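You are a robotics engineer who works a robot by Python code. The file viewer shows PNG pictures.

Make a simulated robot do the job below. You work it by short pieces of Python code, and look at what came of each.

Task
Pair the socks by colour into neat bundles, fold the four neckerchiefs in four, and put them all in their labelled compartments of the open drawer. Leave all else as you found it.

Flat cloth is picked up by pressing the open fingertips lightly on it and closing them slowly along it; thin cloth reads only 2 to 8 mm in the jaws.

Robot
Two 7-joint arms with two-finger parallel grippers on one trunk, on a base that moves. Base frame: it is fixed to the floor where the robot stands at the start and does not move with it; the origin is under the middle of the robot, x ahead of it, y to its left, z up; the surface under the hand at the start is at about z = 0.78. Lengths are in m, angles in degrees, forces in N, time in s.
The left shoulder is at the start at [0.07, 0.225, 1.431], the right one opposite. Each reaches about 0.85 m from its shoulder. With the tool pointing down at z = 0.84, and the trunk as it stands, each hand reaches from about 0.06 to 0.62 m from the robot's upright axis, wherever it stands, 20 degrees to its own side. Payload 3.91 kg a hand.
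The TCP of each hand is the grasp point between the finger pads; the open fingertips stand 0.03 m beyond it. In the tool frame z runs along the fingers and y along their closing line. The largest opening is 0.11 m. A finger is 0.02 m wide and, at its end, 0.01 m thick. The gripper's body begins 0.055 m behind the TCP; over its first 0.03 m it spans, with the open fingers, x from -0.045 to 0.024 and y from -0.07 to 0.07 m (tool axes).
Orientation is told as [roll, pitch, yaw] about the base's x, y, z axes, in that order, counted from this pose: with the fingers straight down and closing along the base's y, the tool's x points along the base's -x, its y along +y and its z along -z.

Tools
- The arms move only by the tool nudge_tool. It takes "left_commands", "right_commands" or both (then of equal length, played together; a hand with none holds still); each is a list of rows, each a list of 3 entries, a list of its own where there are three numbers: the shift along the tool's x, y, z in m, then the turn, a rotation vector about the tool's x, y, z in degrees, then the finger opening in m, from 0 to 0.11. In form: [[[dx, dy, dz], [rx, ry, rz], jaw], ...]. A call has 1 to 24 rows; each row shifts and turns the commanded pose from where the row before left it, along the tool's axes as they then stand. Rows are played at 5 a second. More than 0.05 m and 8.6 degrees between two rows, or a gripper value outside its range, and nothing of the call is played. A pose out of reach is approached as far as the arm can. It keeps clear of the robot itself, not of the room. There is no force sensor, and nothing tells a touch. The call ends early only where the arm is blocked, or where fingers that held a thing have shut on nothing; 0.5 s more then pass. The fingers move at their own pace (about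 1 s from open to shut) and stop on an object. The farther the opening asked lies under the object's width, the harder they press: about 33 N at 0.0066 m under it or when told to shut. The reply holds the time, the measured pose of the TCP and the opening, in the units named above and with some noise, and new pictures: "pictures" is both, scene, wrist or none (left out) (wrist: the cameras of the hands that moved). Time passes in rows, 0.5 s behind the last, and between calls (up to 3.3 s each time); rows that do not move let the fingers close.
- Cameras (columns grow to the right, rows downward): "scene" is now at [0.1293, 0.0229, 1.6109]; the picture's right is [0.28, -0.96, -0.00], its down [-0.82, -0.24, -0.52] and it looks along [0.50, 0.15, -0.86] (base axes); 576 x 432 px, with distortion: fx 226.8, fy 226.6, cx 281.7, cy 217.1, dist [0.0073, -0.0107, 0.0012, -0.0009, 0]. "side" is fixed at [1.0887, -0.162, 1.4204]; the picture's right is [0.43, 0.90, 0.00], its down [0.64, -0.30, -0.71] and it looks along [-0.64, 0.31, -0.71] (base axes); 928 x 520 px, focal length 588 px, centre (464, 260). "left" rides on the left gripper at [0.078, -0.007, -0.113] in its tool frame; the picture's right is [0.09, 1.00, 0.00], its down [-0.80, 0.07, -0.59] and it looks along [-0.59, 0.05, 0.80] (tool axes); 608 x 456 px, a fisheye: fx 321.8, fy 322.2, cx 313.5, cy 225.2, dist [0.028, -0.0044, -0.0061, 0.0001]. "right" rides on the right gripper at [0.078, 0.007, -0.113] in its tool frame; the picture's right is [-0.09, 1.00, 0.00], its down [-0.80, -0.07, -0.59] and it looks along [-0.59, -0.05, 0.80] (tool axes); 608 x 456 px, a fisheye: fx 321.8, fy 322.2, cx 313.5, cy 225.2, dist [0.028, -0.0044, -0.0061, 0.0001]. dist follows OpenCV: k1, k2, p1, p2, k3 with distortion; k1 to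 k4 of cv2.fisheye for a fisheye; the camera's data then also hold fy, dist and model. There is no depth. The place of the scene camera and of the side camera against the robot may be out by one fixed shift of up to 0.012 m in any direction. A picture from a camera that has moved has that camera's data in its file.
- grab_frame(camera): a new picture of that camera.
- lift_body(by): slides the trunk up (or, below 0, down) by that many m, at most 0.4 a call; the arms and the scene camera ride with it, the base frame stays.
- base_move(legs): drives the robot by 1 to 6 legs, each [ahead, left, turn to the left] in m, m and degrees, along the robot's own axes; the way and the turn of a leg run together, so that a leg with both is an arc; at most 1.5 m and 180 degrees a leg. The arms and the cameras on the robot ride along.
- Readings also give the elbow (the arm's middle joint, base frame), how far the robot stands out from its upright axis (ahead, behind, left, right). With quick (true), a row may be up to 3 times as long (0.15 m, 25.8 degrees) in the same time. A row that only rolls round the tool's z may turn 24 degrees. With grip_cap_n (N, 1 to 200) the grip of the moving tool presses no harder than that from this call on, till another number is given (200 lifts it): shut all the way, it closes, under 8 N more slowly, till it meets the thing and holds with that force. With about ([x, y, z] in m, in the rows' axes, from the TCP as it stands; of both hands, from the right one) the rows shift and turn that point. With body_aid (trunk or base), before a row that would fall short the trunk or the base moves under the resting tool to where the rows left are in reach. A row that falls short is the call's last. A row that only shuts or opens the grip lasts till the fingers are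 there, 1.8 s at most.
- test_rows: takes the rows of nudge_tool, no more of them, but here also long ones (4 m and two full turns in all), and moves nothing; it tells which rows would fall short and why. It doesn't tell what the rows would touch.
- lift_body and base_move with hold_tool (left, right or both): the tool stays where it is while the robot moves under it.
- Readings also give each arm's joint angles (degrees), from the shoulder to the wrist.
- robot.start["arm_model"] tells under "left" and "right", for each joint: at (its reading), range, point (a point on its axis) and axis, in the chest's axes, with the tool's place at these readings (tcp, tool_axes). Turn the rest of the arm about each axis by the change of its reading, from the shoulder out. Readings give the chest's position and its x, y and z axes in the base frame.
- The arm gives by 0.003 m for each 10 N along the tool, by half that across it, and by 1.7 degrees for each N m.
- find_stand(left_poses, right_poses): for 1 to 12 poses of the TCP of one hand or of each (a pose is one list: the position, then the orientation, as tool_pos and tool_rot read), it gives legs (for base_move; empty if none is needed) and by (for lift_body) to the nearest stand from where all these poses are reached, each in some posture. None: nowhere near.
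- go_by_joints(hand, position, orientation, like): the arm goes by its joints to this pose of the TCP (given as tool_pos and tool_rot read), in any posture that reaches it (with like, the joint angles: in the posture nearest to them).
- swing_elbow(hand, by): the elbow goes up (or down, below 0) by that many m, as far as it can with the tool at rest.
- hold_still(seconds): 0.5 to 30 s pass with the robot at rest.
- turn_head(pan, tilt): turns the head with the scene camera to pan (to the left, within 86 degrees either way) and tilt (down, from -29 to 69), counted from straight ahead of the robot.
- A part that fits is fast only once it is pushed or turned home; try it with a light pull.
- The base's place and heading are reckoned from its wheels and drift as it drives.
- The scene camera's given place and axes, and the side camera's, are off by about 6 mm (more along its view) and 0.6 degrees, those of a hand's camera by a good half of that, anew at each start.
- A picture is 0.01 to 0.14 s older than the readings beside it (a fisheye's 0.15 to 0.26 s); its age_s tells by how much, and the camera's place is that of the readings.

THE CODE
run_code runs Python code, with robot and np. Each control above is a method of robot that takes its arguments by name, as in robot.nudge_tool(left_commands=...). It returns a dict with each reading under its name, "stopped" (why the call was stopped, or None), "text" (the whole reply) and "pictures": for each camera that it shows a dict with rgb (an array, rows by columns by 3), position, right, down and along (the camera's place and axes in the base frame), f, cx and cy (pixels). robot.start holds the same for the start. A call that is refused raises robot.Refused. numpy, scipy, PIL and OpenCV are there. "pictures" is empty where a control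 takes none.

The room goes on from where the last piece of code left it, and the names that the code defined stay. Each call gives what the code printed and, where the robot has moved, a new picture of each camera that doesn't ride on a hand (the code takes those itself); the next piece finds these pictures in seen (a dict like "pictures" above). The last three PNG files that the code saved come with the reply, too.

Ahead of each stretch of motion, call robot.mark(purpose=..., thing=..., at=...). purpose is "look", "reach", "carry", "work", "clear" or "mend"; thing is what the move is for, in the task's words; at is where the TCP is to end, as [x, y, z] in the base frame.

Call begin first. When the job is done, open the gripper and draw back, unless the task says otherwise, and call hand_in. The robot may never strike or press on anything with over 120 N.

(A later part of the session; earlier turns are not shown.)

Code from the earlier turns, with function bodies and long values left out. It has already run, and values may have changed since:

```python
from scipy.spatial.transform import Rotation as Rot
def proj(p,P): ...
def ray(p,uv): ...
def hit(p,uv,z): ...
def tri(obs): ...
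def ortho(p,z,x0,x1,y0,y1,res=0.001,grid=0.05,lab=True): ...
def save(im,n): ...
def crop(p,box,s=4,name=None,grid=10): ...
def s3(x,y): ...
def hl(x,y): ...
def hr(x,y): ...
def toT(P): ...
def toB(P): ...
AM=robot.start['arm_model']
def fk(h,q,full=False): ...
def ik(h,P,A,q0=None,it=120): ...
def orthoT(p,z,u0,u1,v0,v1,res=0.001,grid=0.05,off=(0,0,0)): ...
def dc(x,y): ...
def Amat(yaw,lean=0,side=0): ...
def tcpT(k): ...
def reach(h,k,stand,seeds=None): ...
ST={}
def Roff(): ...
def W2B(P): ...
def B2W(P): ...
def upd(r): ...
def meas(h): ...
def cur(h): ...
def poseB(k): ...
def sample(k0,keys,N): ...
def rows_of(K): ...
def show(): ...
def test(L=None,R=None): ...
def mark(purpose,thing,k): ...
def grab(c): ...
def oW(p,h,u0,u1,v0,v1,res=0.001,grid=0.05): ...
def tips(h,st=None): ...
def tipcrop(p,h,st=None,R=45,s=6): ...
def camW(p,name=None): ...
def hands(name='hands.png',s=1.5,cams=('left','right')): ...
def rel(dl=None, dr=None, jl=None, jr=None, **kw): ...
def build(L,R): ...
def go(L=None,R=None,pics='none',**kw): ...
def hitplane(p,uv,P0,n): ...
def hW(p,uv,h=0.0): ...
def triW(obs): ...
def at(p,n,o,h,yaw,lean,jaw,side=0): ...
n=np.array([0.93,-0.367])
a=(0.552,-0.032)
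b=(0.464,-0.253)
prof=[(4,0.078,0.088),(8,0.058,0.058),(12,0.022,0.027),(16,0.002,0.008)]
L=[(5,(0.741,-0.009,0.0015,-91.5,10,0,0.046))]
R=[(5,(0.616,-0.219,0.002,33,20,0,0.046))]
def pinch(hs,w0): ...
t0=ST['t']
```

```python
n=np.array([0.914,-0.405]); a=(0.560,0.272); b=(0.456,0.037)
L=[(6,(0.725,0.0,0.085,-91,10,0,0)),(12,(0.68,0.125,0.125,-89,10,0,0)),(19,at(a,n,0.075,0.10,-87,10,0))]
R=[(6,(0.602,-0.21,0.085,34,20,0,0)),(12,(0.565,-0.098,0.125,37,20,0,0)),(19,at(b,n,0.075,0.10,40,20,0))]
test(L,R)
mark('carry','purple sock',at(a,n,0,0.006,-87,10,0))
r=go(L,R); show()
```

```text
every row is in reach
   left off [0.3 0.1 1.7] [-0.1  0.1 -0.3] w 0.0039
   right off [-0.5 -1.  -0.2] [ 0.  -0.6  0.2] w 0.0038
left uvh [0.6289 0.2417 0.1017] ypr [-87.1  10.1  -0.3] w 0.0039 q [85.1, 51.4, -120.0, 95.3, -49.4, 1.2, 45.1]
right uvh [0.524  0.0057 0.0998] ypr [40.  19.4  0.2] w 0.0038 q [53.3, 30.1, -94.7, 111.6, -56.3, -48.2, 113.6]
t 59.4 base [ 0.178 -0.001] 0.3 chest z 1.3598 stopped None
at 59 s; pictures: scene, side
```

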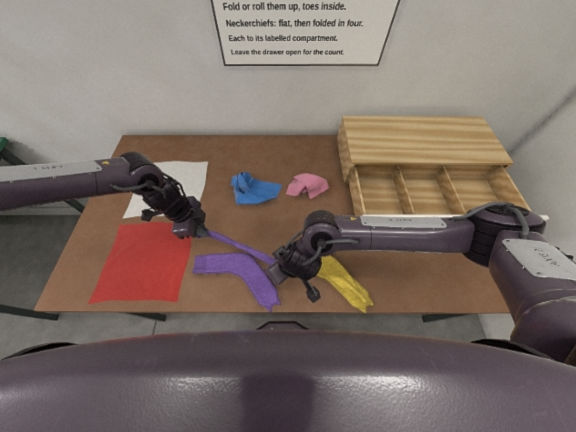

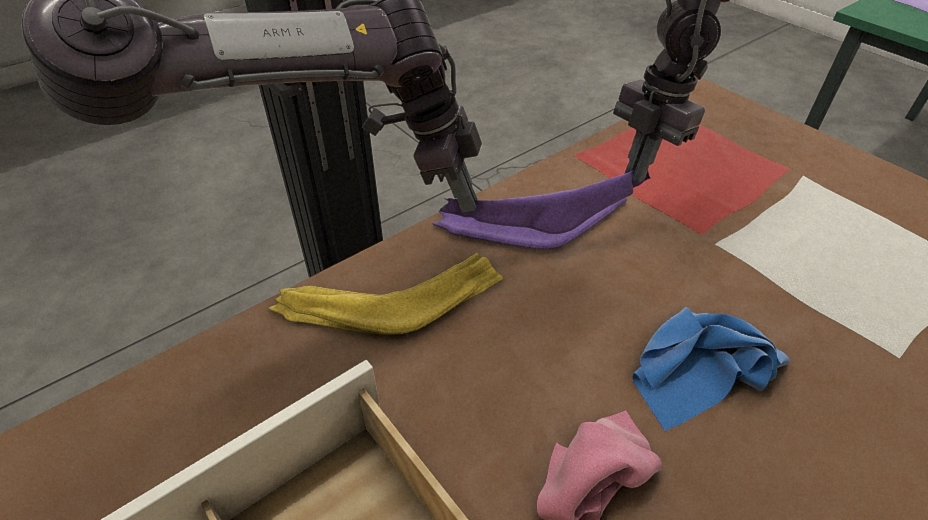

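```python
sdp=grab('side'); scp=grab('scene')
crop(sdp,(420,160,660,270),5,'c.png'); crop(scp,(175,210,305,320),8,'c2.png')
for a_ in [(550,234),(558,233)]:
    for b_ in [(238,250),(243,252)]:
        print(a_,b_,triW([(sdp,a_),(scp,b_)]))
P2=hands()
```

```text
(550, 234) (238, 250) (array([0.5889, 0.137 , 0.0242]), [0.0182, 0.0182])
(550, 234) (243, 252) (array([0.5871, 0.1271, 0.0241]), [0.0093, 0.0093])
(558, 233) (238, 250) (array([0.5929, 0.1427, 0.0229]), [0.0121, 0.0121])
(558, 233) (243, 252) (array([0.5912, 0.1325, 0.0232]), [0.0033, 0.0033])
at 61 s; pictures: c.png, c2.png, hands.png
```

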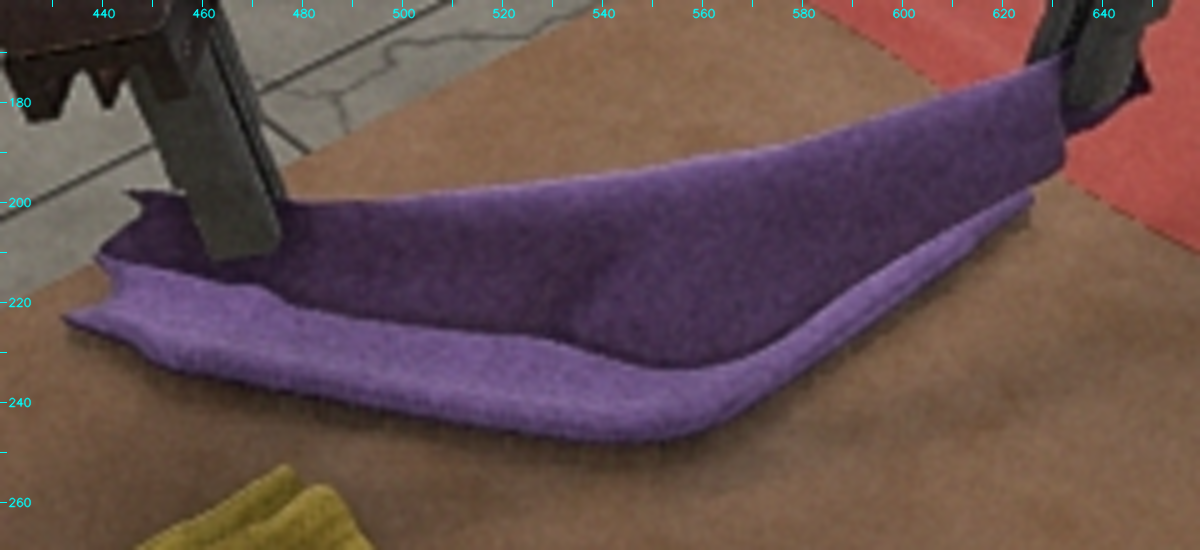

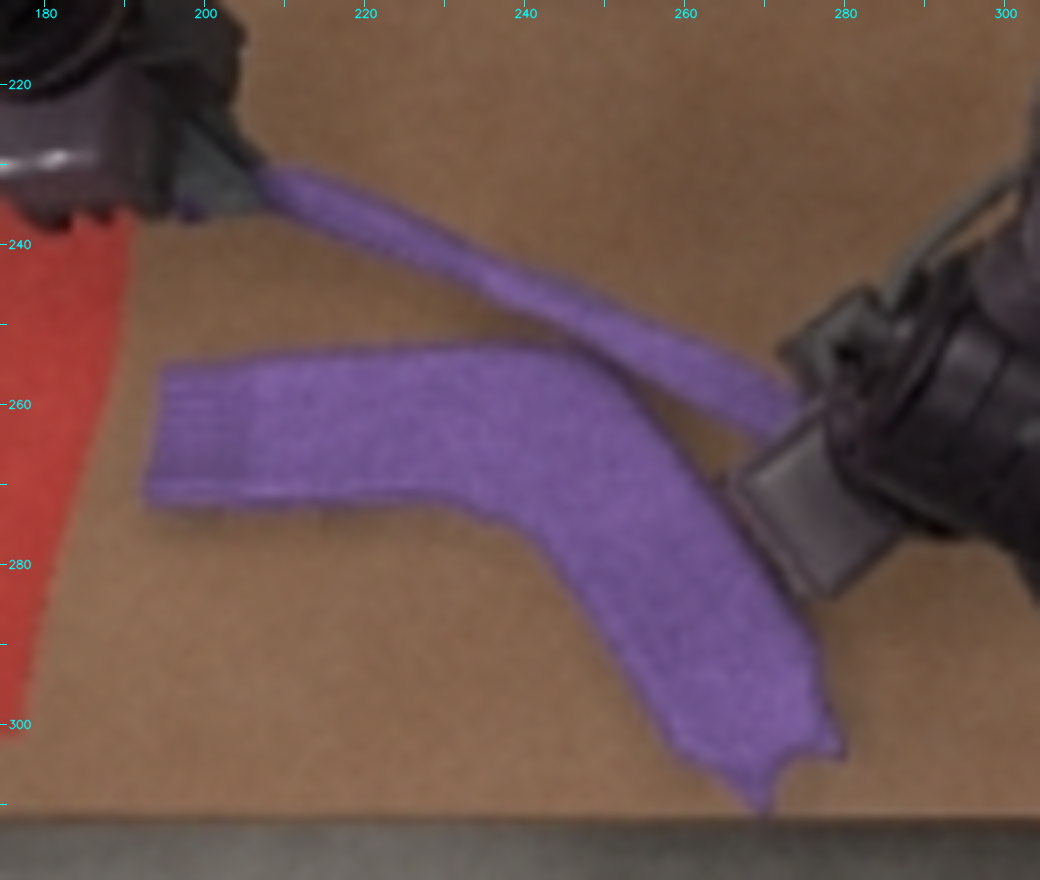

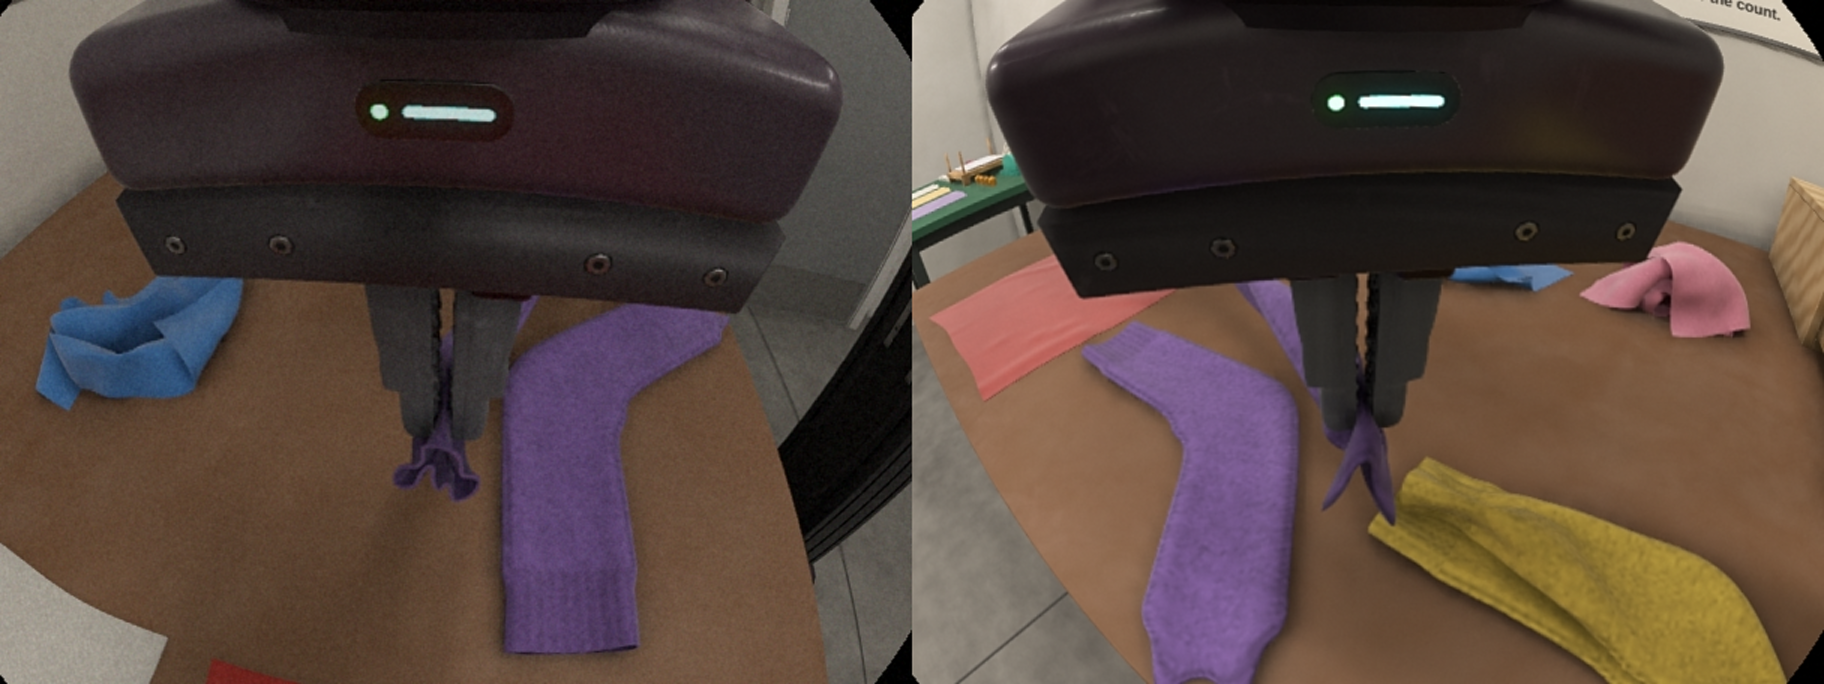

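```python
prof=[(3,0.076,0.084),(7,0.056,0.055),(11,0.022,0.026),(15,0.001,0.007)]
L=[(t,at(a,n,o,h,-87,10,0)) for t,o,h in prof]; R=[(t,at(b,n,o,h+0.001,40,20,0)) for t,o,h in prof]
r=go(L,R); show()
P2=hands()
```

```text
left off [ 0.7  0.3 -0.1] [-0.2 -0.3  0.2] w 0.0039
   right off [0.2 0.4 0. ] [ 0.1  0.1 -0.1] w 0.0038
left uvh [0.5616 0.2719 0.0069] ypr [-87.2   9.7   0.2] w 0.0039 q [70.9, 54.4, -122.7, 92.7, -35.6, -5.6, 37.3]
right uvh [0.4571 0.037  0.008 ] ypr [40.1 20.1 -0.1] w 0.0038 q [46.4, 22.2, -110.6, 101.1, -28.6, -54.2, 100.4]
t 64.9 base [ 0.179 -0.001] 0.3 chest z 1.3608 stopped None
at 65 s; pictures: scene, side, hands.png
```

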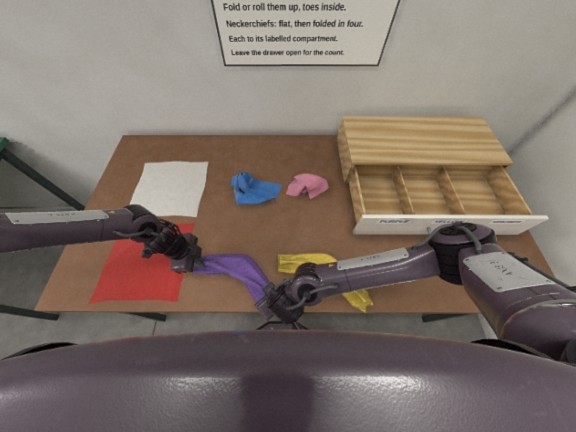

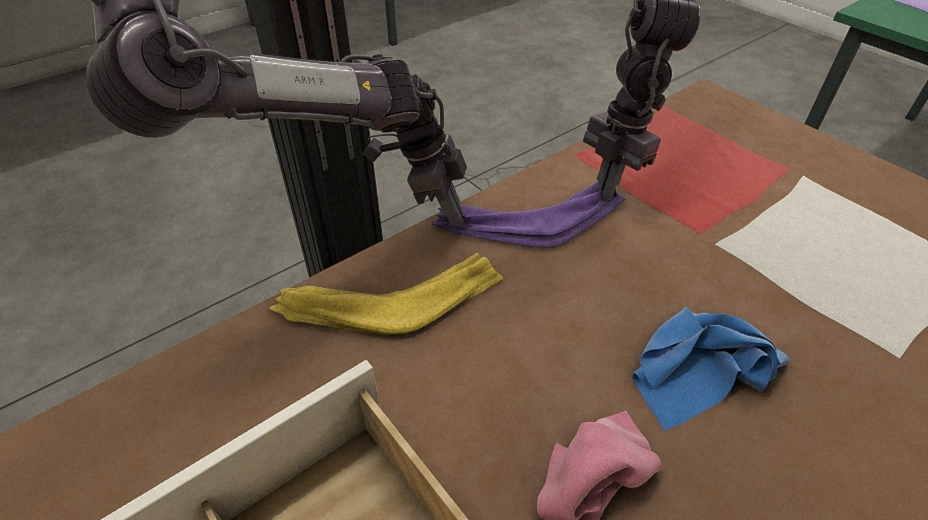

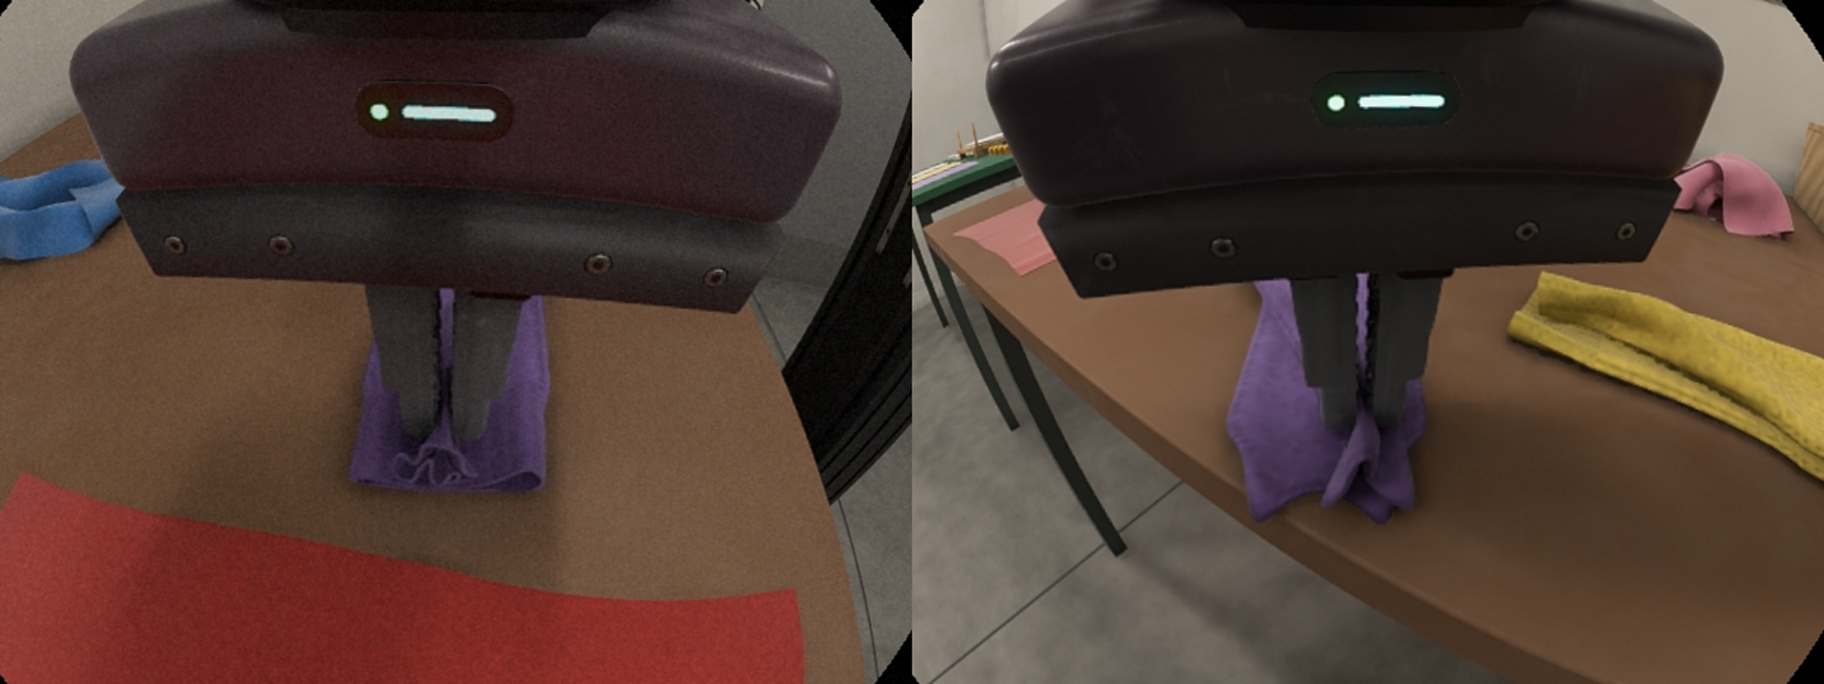

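```python
rng=np.random.default_rng(0)
def reachN(h,k,stand,n=6):
    u0,v0,hd,zc=stand
    P,A=tcpT(k); Rb=Rot.from_euler('z',hd,degrees=True).as_matrix()
    Pc=Rb.T@(P-[u0,v0,zc])-[0.007,0,0]; Ac=Rb.T@A
    rg=np.array(AM[h]['range']); best=None
    seeds=[AM[h]['at'],[50,50,-100,95,-35,-20,50],[50,20,-90,80,-30,-40,-60],[20,10,60,60,-40,-80,-90]]+[rng.uniform(rg[:,0],rg[:,1]) for _ in range(n)]
    for q0 in seeds:
        q,e=ik(h,Pc,Ac,q0,60)
        if best is None or e<best[1]: best=(q,e)
        if e<1e-3: break
    return best
def rep(tests,stands,n=2):
    for stand in stands:
        print(stand)
        for nme,(h,k) in tests.items():
            q,e=reachN(h,k,stand,n); print('   %-14s %.3f'%(nme,e),q.round(0))
tests={'R toe45':('right',(0.452,0.036,0,41,45,0)),'R toe end45':('right',(0.529,0.114,0.025,52,-45,0)),'R toe end30':('right',(0.529,0.114,0.025,52,-30,0)),
'L toe45':('left',(0.452,0.036,0,41,45,0)),'L toe end45':('left',(0.529,0.114,0.025,52,-45,0)),
'L toe45r':('left',(0.452,0.036,0,-139,-45,0)),'L toe end45r':('left',(0.529,0.114,0.025,-128,45,0)),
'L cuff45':('left',(0.56,0.277,0,-88,45,0)),'L cuff end':('left',(0.525,0.105,0.035,-119,-45,0))}
rep(tests,[(0.178,0,0,1.36),(0.178,0.14,0,1.36),(0.178,0.14,15,1.40)])
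```

```text
(0.178, 0, 0, 1.36)
   R toe45        0.000 [-16.  27. -62.  98.  20. -23.   8.]
   R toe end45    0.073 [  20.  -21.  -48.   48.   -4. -108.    2.]
   R toe end30    0.033 [  19.  -21.  -51.   50.    8. -102.   -7.]
   L toe45        0.000 [-22. -16. -52.  68.  82. -17.  25.]
   L toe end45    0.000 [   6.  -19.   23.   75.   13. -112.   23.]
   L toe45r       0.000 [  23.    8.  -96.   79.  -42. -105.   -5.]
   L toe end45r   0.000 [   7.  -21.   27.   75.    2. -112. -149.]
   L cuff45       0.000 [  27.  -10.   87.   61.  -58. -108. -100.]
   L cuff end     0.000 [  18.   14.  -72.   84.  -41. -110.  -11.]
(0.178, 0.14, 0, 1.36)
   R toe45        0.000 [-43.  23. -16. 105. -14. -12.  -3.]
   R toe end45    0.001 [  25.  -17.  -42.   39.   -3. -113.   -6.]
   R toe end30    0.000 [  13.   -9.  -36.   64.  -20. -110.    6.]
   L toe45        0.000 [  20.  -21. -116.   46.   38.  -99.  108.]
   L toe end45    0.000 [ 39.  15. -66.  54. -74.   3. 164.]
   L toe45r       0.000 [  23.  -21. -100.   47.  -35.  -99.  -11.]
   L toe end45r   0.000 [  58.   18. -107.   65.  -46.   29.    9.]
   L cuff45       0.000 [  46.   51. -101.   81.  -20.   22.   26.]
   L cuff end     0.000 [  24.  -11.  -78.   57.  -36. -109.  -11.]
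(0.178, 0.14, 15, 1.4)
   R toe45        0.000 [-47.  29. -22.  98.   5.  -1.   9.]
   R toe end45    0.000 [  17.   -6.  -28.   48.  -10. -111.    2.]
   R toe end30    0.000 [   5.   -1.  -25.   70.  -18. -106.    6.]
   L toe45        0.030 [  21.  -21. -118.   49.    3.  -87.  134.]
   L toe end45    0.000 [ 28. -20.   9.  21. -49. -78.  91.]
   L toe45r       0.030 [  21.  -21. -118.   49.    3.  -87.  -46.]
   L toe end45r   0.000 [ 28. -20.   9.  22. -48. -79. -90.]
   L cuff45       0.000 [ 16. -11.  33.  44. -63. -72. -71.]
   L cuff end     0.015 [  25.  -21. -101.   45.    2.  -94.  -44.]
at 65 s; pictures: none, as the robot has not moved
```

```python
L=[(3,(0.561,0.272,0.006,-87,10,0,0)),(4,(0.561,0.272,0.0055,-87,10,0,0.012)),(7,(0.561,0.272,0.0055,-87,10,0,0.054)),(11,(0.561,0.275,0.028,-87,20,0,0.054)),(16,(0.56,0.28,0.028,-88,42,0,0.054))]
R=[(2,(0.453,0.042,0.014,40,20,0,0)),(4,(0.451,0.044,0.007,40,20,0,0.012)),(7,(0.451,0.044,0.007,40,20,0,0.054)),(11,(0.45,0.042,0.028,40,28,0,0.054)),(16,(0.448,0.04,0.028,40,44,0,0.054))]
test(L,R)
mark('clear','purple sock',L[-1][1])
r=go(L,R); show()
mark('reach','purple pair',R[-1][1])
r=upd(robot.base_move(legs=[[0,0.14,0]],hold_tool='both')); show()
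P2=hands()
```

```text
every row is in reach
   left off [-0.5  1.  -0.1] [ 0.2  0.2 -0.2] w 0.0538
   right off [-0.5  0.5 -1.5] [ 0.4  0.1 -0.5] w 0.0538
left uvh [0.5595 0.281  0.0279] ypr [-87.8  42.2  -0.2] w 0.0538 q [61.9, 62.4, -119.2, 79.0, -18.0, 35.5, 25.0]
right uvh [0.4475 0.0405 0.0265] ypr [40.4 44.1 -0.5] w 0.0538 q [52.5, 14.7, -147.1, 101.8, 46.5, -55.2, 68.6]
t 73.8 base [ 0.178 -0.001] 0.3 chest z 1.3613 stopped None
left uvh [0.5579 0.2795 0.0281] ypr [-87.7  42.2  -0.2] w 0.0538 q [59.1, 53.2, -114.8, 89.3, -16.2, 18.1, 34.1]
right uvh [0.4471 0.0399 0.0271] ypr [40.4 44.1 -0.5] w 0.0538 q [50.4, 42.8, -147.6, 109.0, 51.9, -32.6, 53.6]
t 77.2 base [0.179 0.138] 0.6 chest z 1.3611 stopped None
at 77 s; pictures: scene, side, hands.png
```

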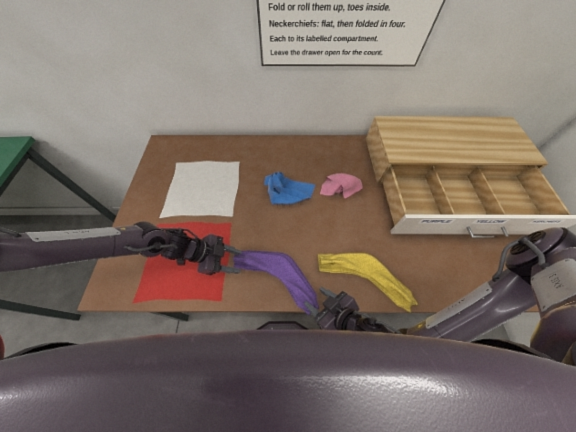

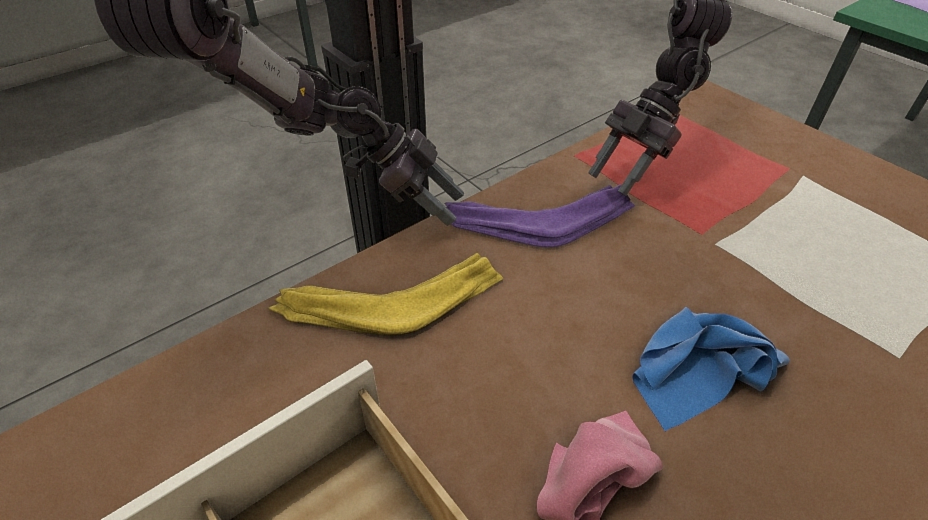

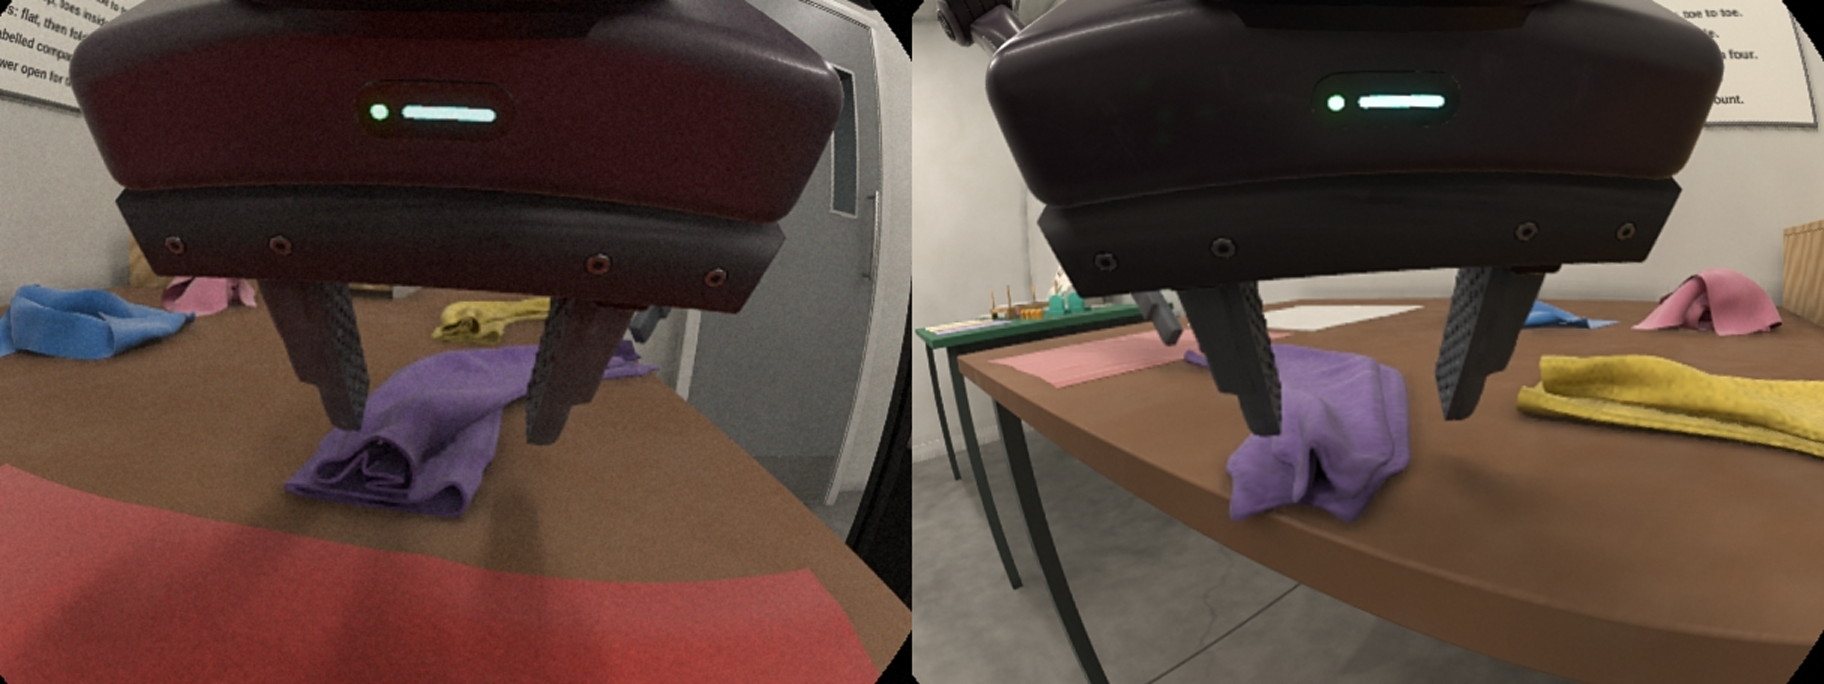

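```python
sdp=grab('side'); scp=grab('scene')
save(np.vstack([oW(sdp,0.008,0.39,0.66,-0.33,0.36,0.0005),oW(scp,0.008,0.39,0.66,-0.33,0.36,0.0005)]),'o.png')
print('L cuff ends',hW(P2['left'],[(607-285/1.5,455-488/1.5),(607-468/1.5,455-515/1.5)],0.002))
print('R toe tips',hW(P2['right'],[(607-(1231-912)/1.5,455-518/1.5),(607-(1352-912)/1.5,455-520/1.5)],0.002))
print(triW([(sdp,(634,204)),(P2['left'],(607-285/1.5,455-488/1.5))]))
```

```text
L cuff ends [[0.6069 0.2991]
 [0.5458 0.3008]]
R toe tips [[0.4026 0.0553]
 [0.4225 0.0238]]
(array([0.6061, 0.2995, 0.0025]), [0.0006, 0.0006])
at 77 s; pictures: o.png
```

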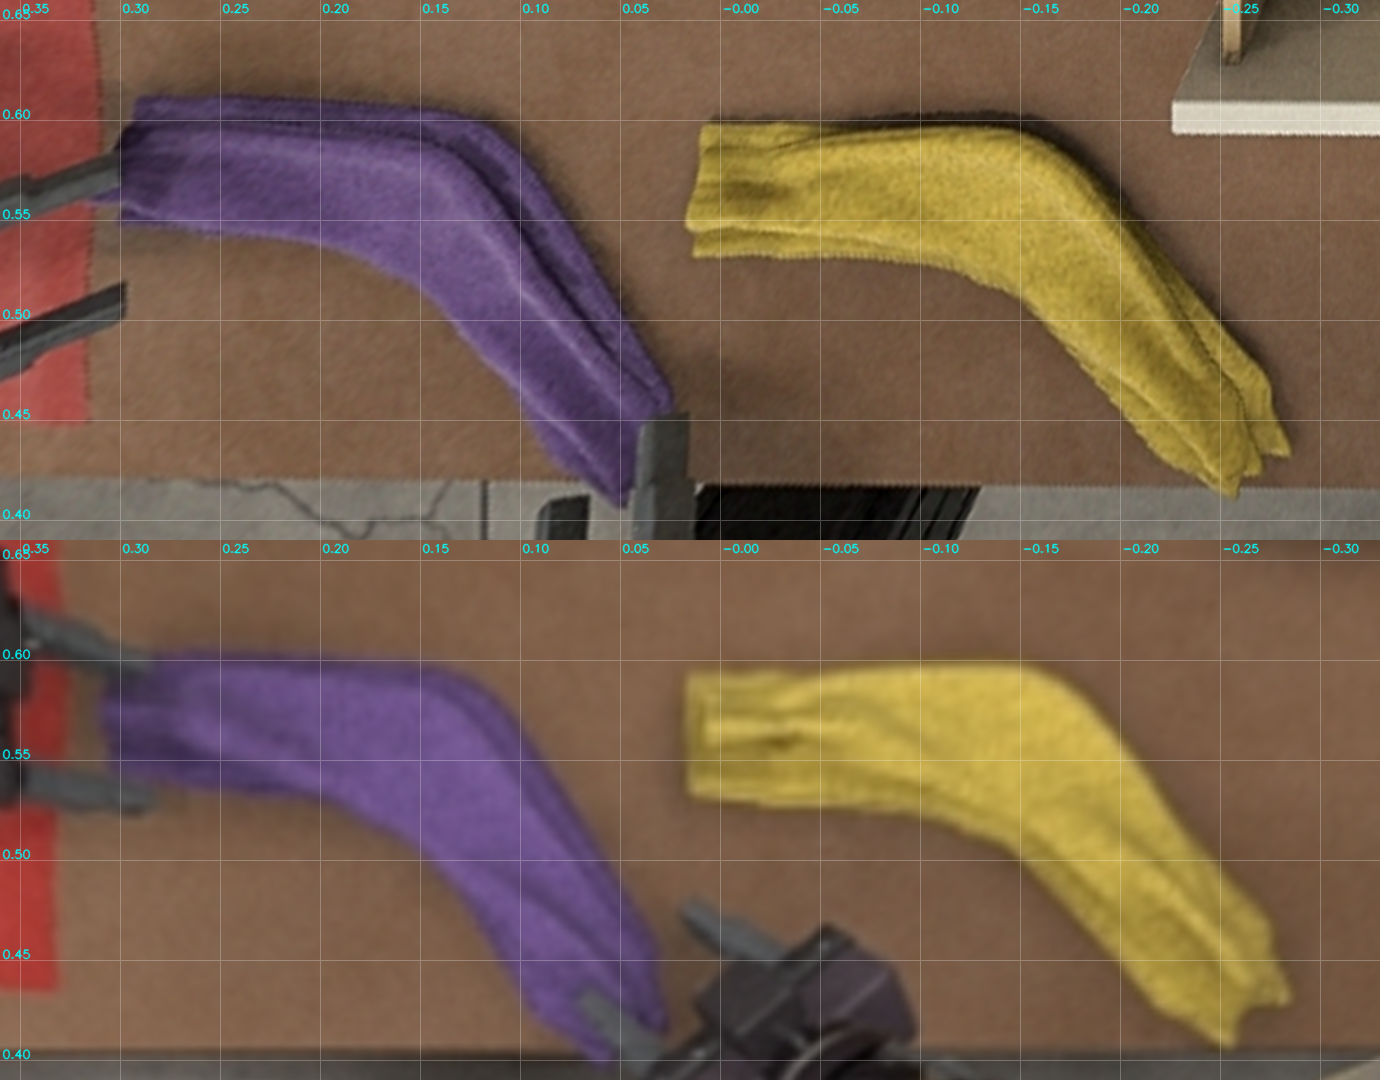

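```python
L=[(4,(0.575,0.276,0.024,-92,42,0,0.052)),(8,(0.575,0.274,0.005,-92,42,0,0.052))]
R=[(4,(0.4455,0.060,0.024,33,44,0,0.057)),(8,(0.4455,0.060,0.005,32,44,0,0.057))]
test(L,R)
mark('reach','purple pair',R[-1][1])
r=go(L,R)
P2=hands('h1.png')
```

```text
every row is in reach
   left off [ 0.9 -1.4  3.2] [-0.2  0.4  0.1] w 0.0526
   right off [ 0.4 -0.2  3.5] [-0.1  0.4  0.3] w 0.0567
at 80 s; pictures: scene, side, h1.png
```

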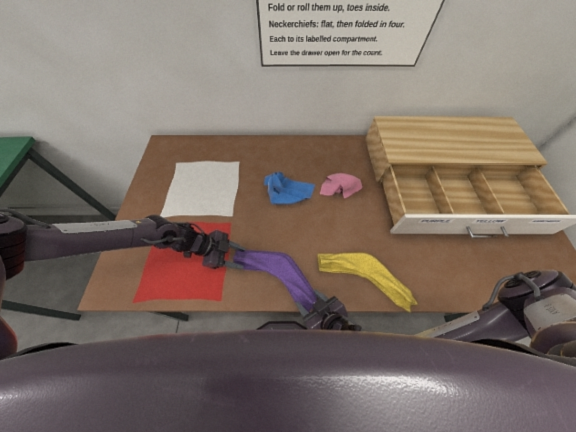

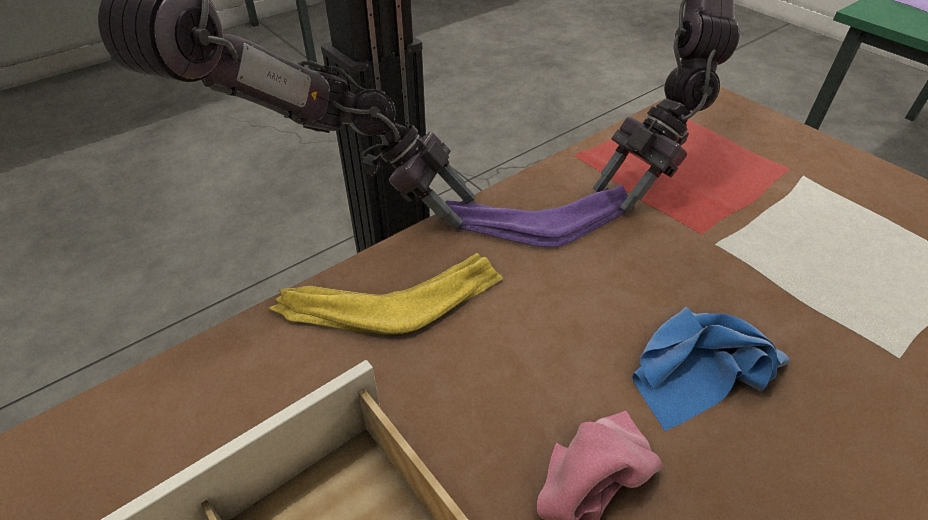

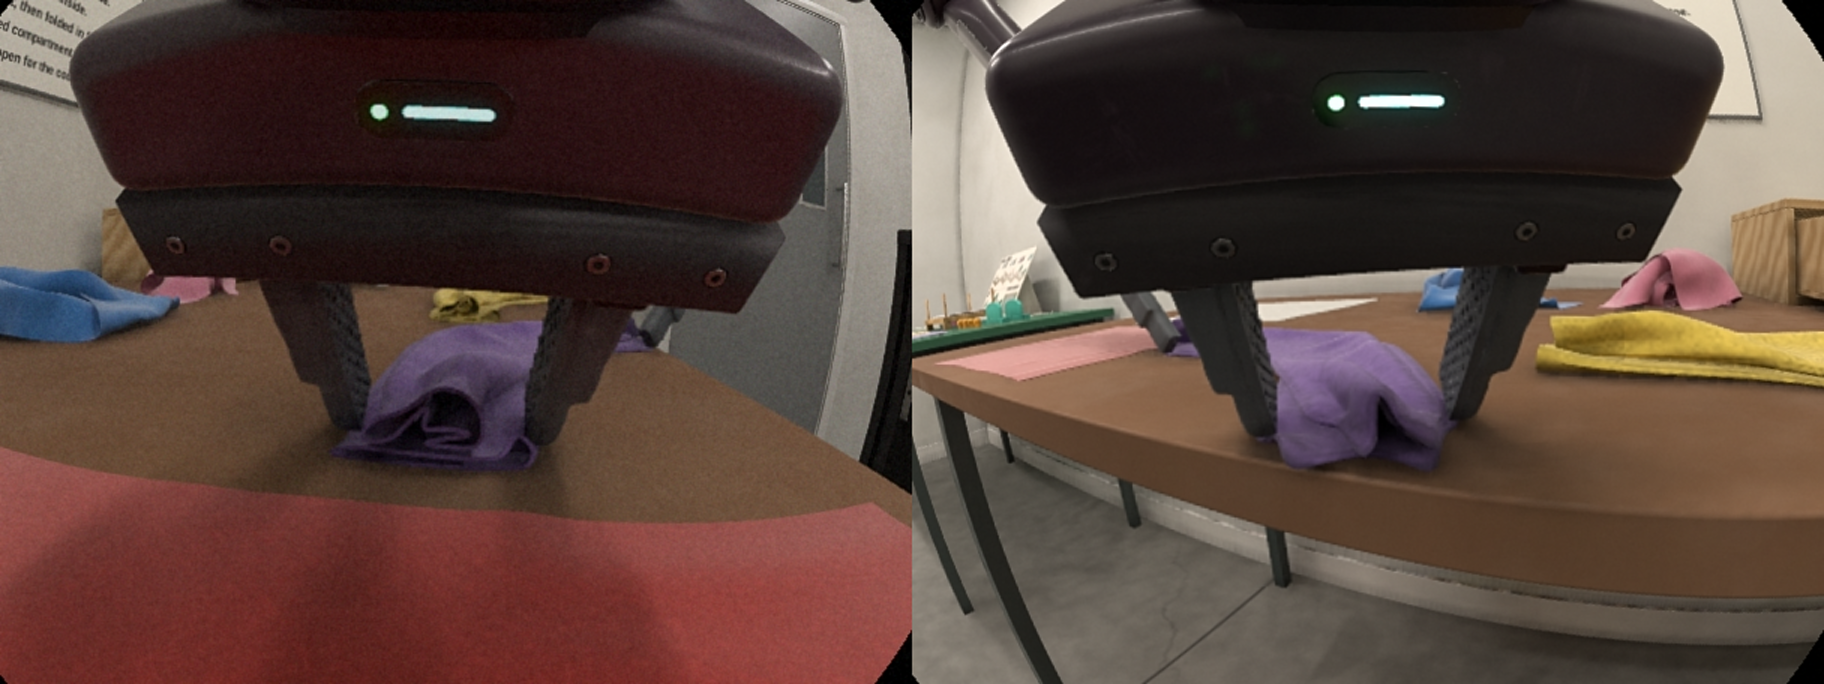

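```python
def pinch(hs,js):
    d=[(0,0,0)]*len(js); t0=ST['t']
    r=rel(d if 'l' in hs else None,d if 'r' in hs else None,js,js)
    print('pinch',ST['left_width'],ST['right_width'],round(ST['t']-t0,1))
pinch('lr',[0.04,0.027,0.014,0]); show()
P2=hands('h1.png')
```

```text
pinch 0.0066 0.0066 7.9
left uvh [0.5757 0.2724 0.0083] ypr [-92.1  42.2  -0.1] w 0.0066 q [58.9, 46.2, -115.2, 79.7, -17.8, 23.5, 31.9]
right uvh [0.4455 0.0606 0.0085] ypr [32.  44.5  0. ] w 0.0066 q [31.9, 42.8, -127.5, 103.9, 51.9, -34.4, 47.7]
t 87.3 base [0.179 0.137] 0.6 chest z 1.3611 stopped None
at 87 s; pictures: scene, side, h1.png
```

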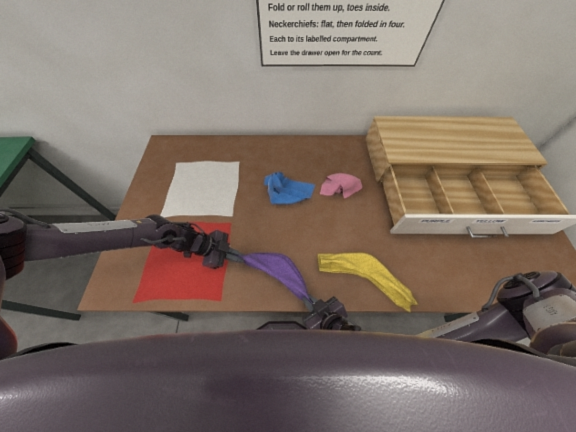

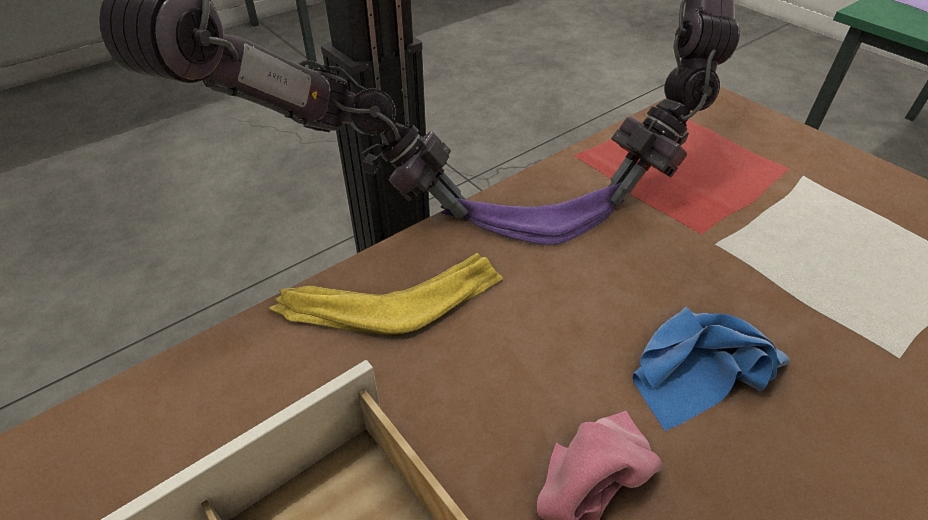

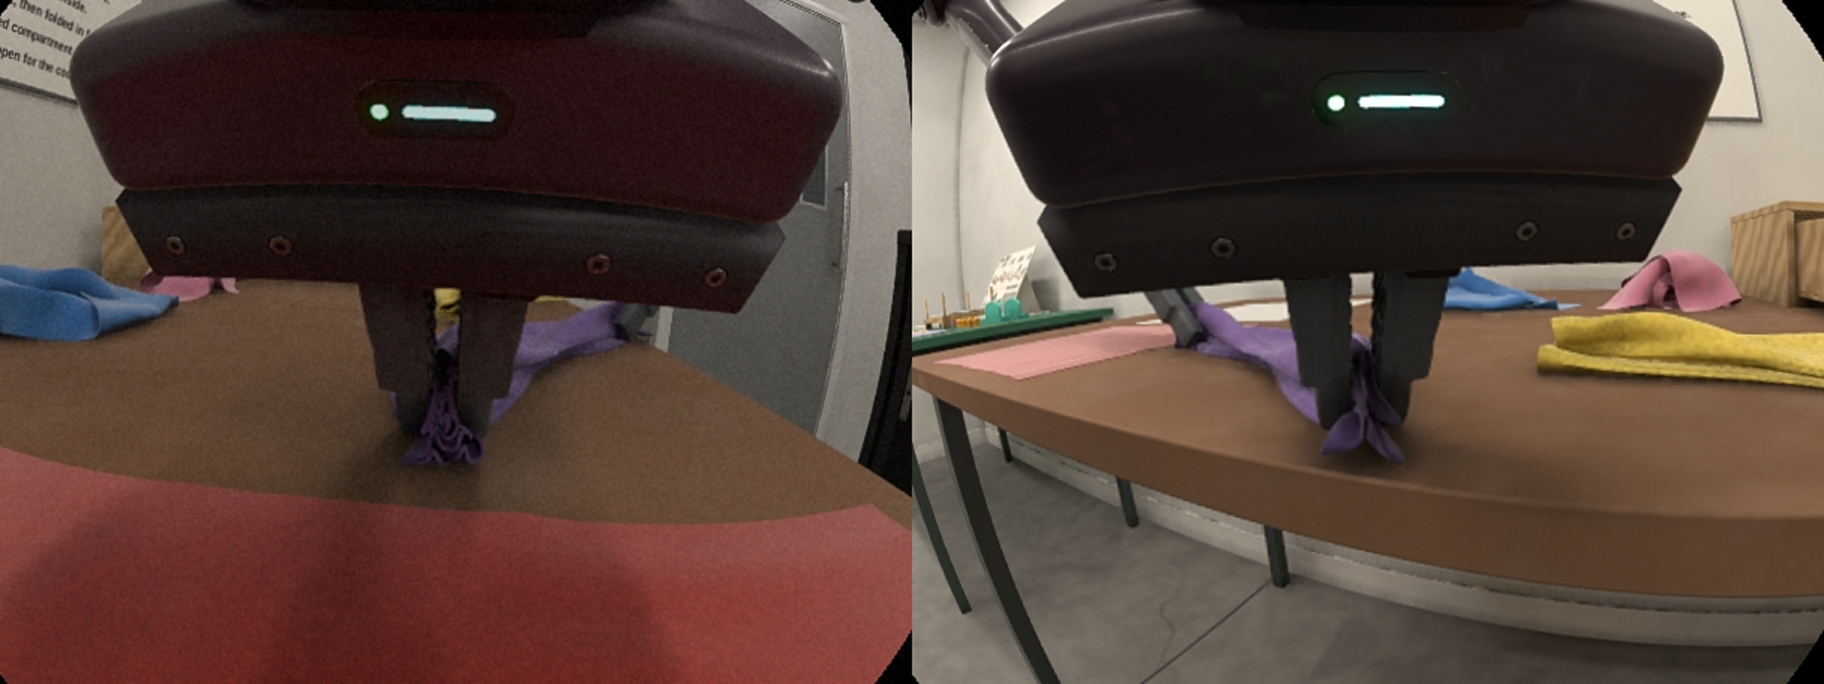

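```python
R=[(4,(0.453,0.065,0.036,33,26,0,0)),(8,(0.478,0.081,0.060,36,2,0,0)),(12,(0.510,0.106,0.058,40,-23,0,0)),(17,(0.529,0.124,0.032,44,-45,0,0))]
test(None,R)
mark('work','purple pair',R[-1][1])
```

```text
right hand would fall short: row 14, 15, 16, 17 (row 14: the arm would meet the robot's body; short by 0.004 m and 2.0 degrees; the last pose is in reach with the trunk moved by -0.4 m; with body_aid the robot looks for a place from which the rows are in reach)
at 87 s; pictures: scene, side
```

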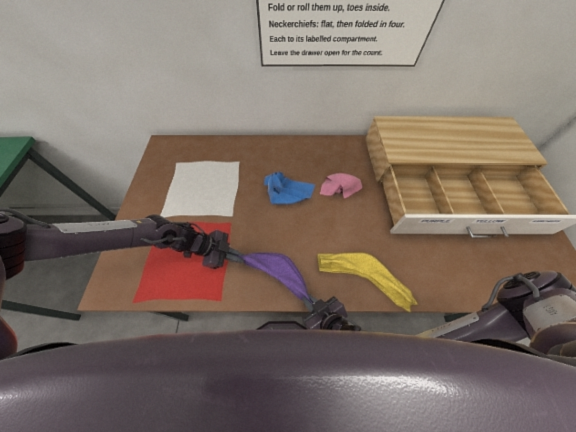

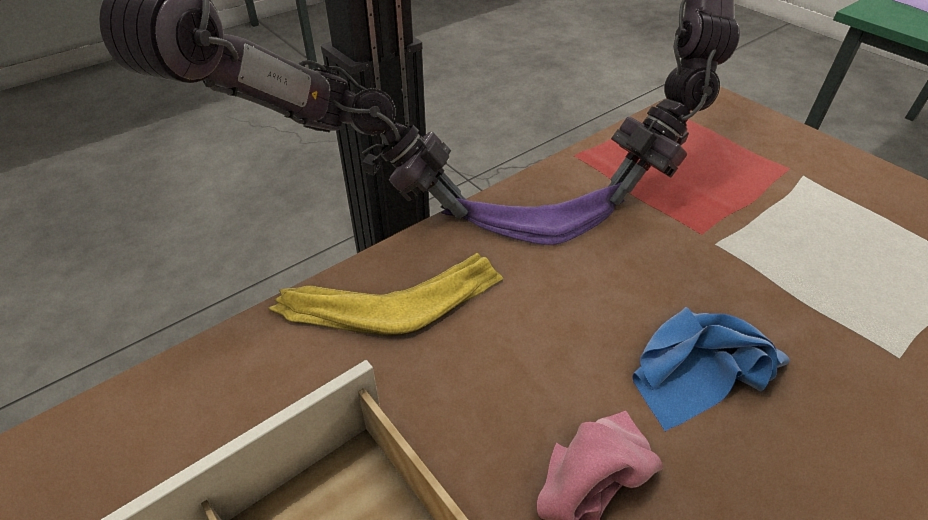

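```python
def testq(L=None,R=None):
    N,args,Ks=build(L,R)
    if N>24:
        idx=np.unique(np.linspace(0,N,25).round().astype(int)); args={h+'_commands':rows_of(K[idx]) for h,K in Ks.items()}
    return robot.test_rows(**args)['text'][:230]
for du,dv,dz in [(0,0,0),(0,0,-0.06),(0.05,0,0),(0.05,0,-0.06),(0,-0.06,0),(0.08,0,0.03)]:
  for yaw,lean in [(44,-45),(44,-35),(30,-45)]:
    R2=[(4,(0.453,0.065,0.036,33,26,0,0)),(8,(0.478+du,0.081+dv,0.060+dz,36,2,0,0)),(12,(0.510+du,0.106+dv,0.058+dz,(36+yaw)/2,-23,0,0)),(17,(0.529+du,0.124+dv,0.032+dz,yaw,lean,0,0))]
    print(du,dv,dz,yaw,lean,testq(None,R2))
```

```text
0 0 0 44 -45 right hand would fall short: row 14, 15, 16, 17 (row 14: the arm would meet the robot's body; short by 0.004 m and 2.0 degrees; the last pose is in reach with the trunk moved by -0.4 m; with body_aid the robot looks for a place fr
0 0 0 44 -35 right hand would fall short: row 15, 16 (row 15: the arm would meet the robot's body; short by 0.005 m and 1.0 degrees; the last pose is in reach with the trunk moved by -0.1 m; with body_aid the robot looks for a place from which
0 0 0 30 -45 right hand would fall short: row 15, 16, 17 (row 15: joint 5 at its end (1 is at the shoulder); short by 0.012 m and 5.0 degrees; the last pose is in reach with the trunk moved by -0.35 m; with body_aid the robot looks for a place
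0 0 -0.06 44 -45 right hand would fall short: row 14, 15, 16, 17 (row 14: joint 5 at its end (1 is at the shoulder); short by 0.013 m and 6.0 degrees; the last pose is in reach with the trunk moved by -0.45 m; with body_aid the robot looks for a p
0 0 -0.06 44 -35 right hand would fall short: row 14, 15, 16 (row 14: joint 5 at its end (1 is at the shoulder); short by 0.007 m and 2.0 degrees; the last pose is in reach with the trunk moved by -0.2 m; with body_aid the robot looks for a place 
0 0 -0.06 30 -45 right hand would fall short: row 14, 15, 16, 17 (row 14: joint 5 at its end (1 is at the shoulder); short by 0.012 m and 6.0 degrees; the last pose is in reach with the trunk moved by -0.4 m; with body_aid the robot looks for a pl
0.05 0 0 44 -45 right hand would fall short: row 14, 15, 16, 17 (row 14: joint 5 at its end (1 is at the shoulder); short by 0.013 m and 6.0 degrees; no clear posture reaches the last pose from here; it does with the base 0.071 m ahead and 0.071 
0.05 0 0 44 -35 right hand would fall short: row 14, 15, 16 (row 14: joint 5 at its end (1 is at the shoulder); short by 0.007 m and 2.0 degrees; the last pose is in reach with the trunk moved by -0.45 m; with body_aid the robot looks for a place
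0.05 0 0 30 -45 right hand would fall short: row 14, 15, 16, 17 (row 14: joint 5 at its end (1 is at the shoulder); short by 0.012 m and 6.0 degrees; the last pose is in reach with the trunk moved by -0.4 m; with body_aid the robot looks for a pl
0.05 0 -0.06 44 -45 right hand would fall short: row 13, 14, 15, 16, 17 (row 13: joint 5 at its end (1 is at the shoulder); short by 0.009 m and 5.0 degrees; no clear posture reaches the last pose from here; it does with the base 0.071 m ahead and 0.
0.05 0 -0.06 44 -35 right hand would fall short: row 13, 14, 15, 16 (row 13: joint 5 at its end (1 is at the shoulder); short by 0.007 m and 3.0 degrees; the last pose is in reach with the trunk moved by -0.5 m; with body_aid the robot looks for a pl
0.05 0 -0.06 30 -45 right hand would fall short: row 13, 14, 15, 16, 17 (row 13: joint 5 at its end (1 is at the shoulder); short by 0.009 m and 5.0 degrees; the last pose is in reach with the trunk moved by -0.45 m; with body_aid the robot looks for
0 -0.06 0 44 -45 right hand would fall short: row 15, 16, 17 (row 15: the arm would meet the robot's body; short by 0.003 m and 1.0 degrees; the last pose is in reach with the trunk moved by -0.2 m; with body_aid the robot looks for a place from w
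0 -0.06 0 44 -35 every row is in reach
0 -0.06 0 30 -45 right hand would fall short: row 16, 17 (row 16: joint 5 at its end (1 is at the shoulder); short by 0.009 m and 4.0 degrees; the last pose is in reach with the trunk moved by -0.1 m; with body_aid the robot looks for a place from
0.08 0 0.03 44 -45 right hand would fall short: row 14, 15, 16, 17 (row 14: joint 5 at its end (1 is at the shoulder); short by 0.013 m and 6.0 degrees; no clear posture reaches the last pose from here; it does with the base 0.071 m ahead and 0.071 
0.08 0 0.03 44 -35 right hand would fall short: row 14, 15, 16 (row 14: joint 5 at its end (1 is at the shoulder); short by 0.01 m and 3.0 degrees; no clear posture reaches the last pose from here; it does with the base 0.071 m ahead and 0.071 to th
0.08 0 0.03 30 -45 right hand would fall short: row 14, 15, 16, 17 (row 14: joint 5 at its end (1 is at the shoulder); short by 0.013 m and 6.0 degrees; no clear posture reaches the last pose from here; it does with the base 0.071 m ahead and 0.071
at 87 s; pictures: scene, side
```

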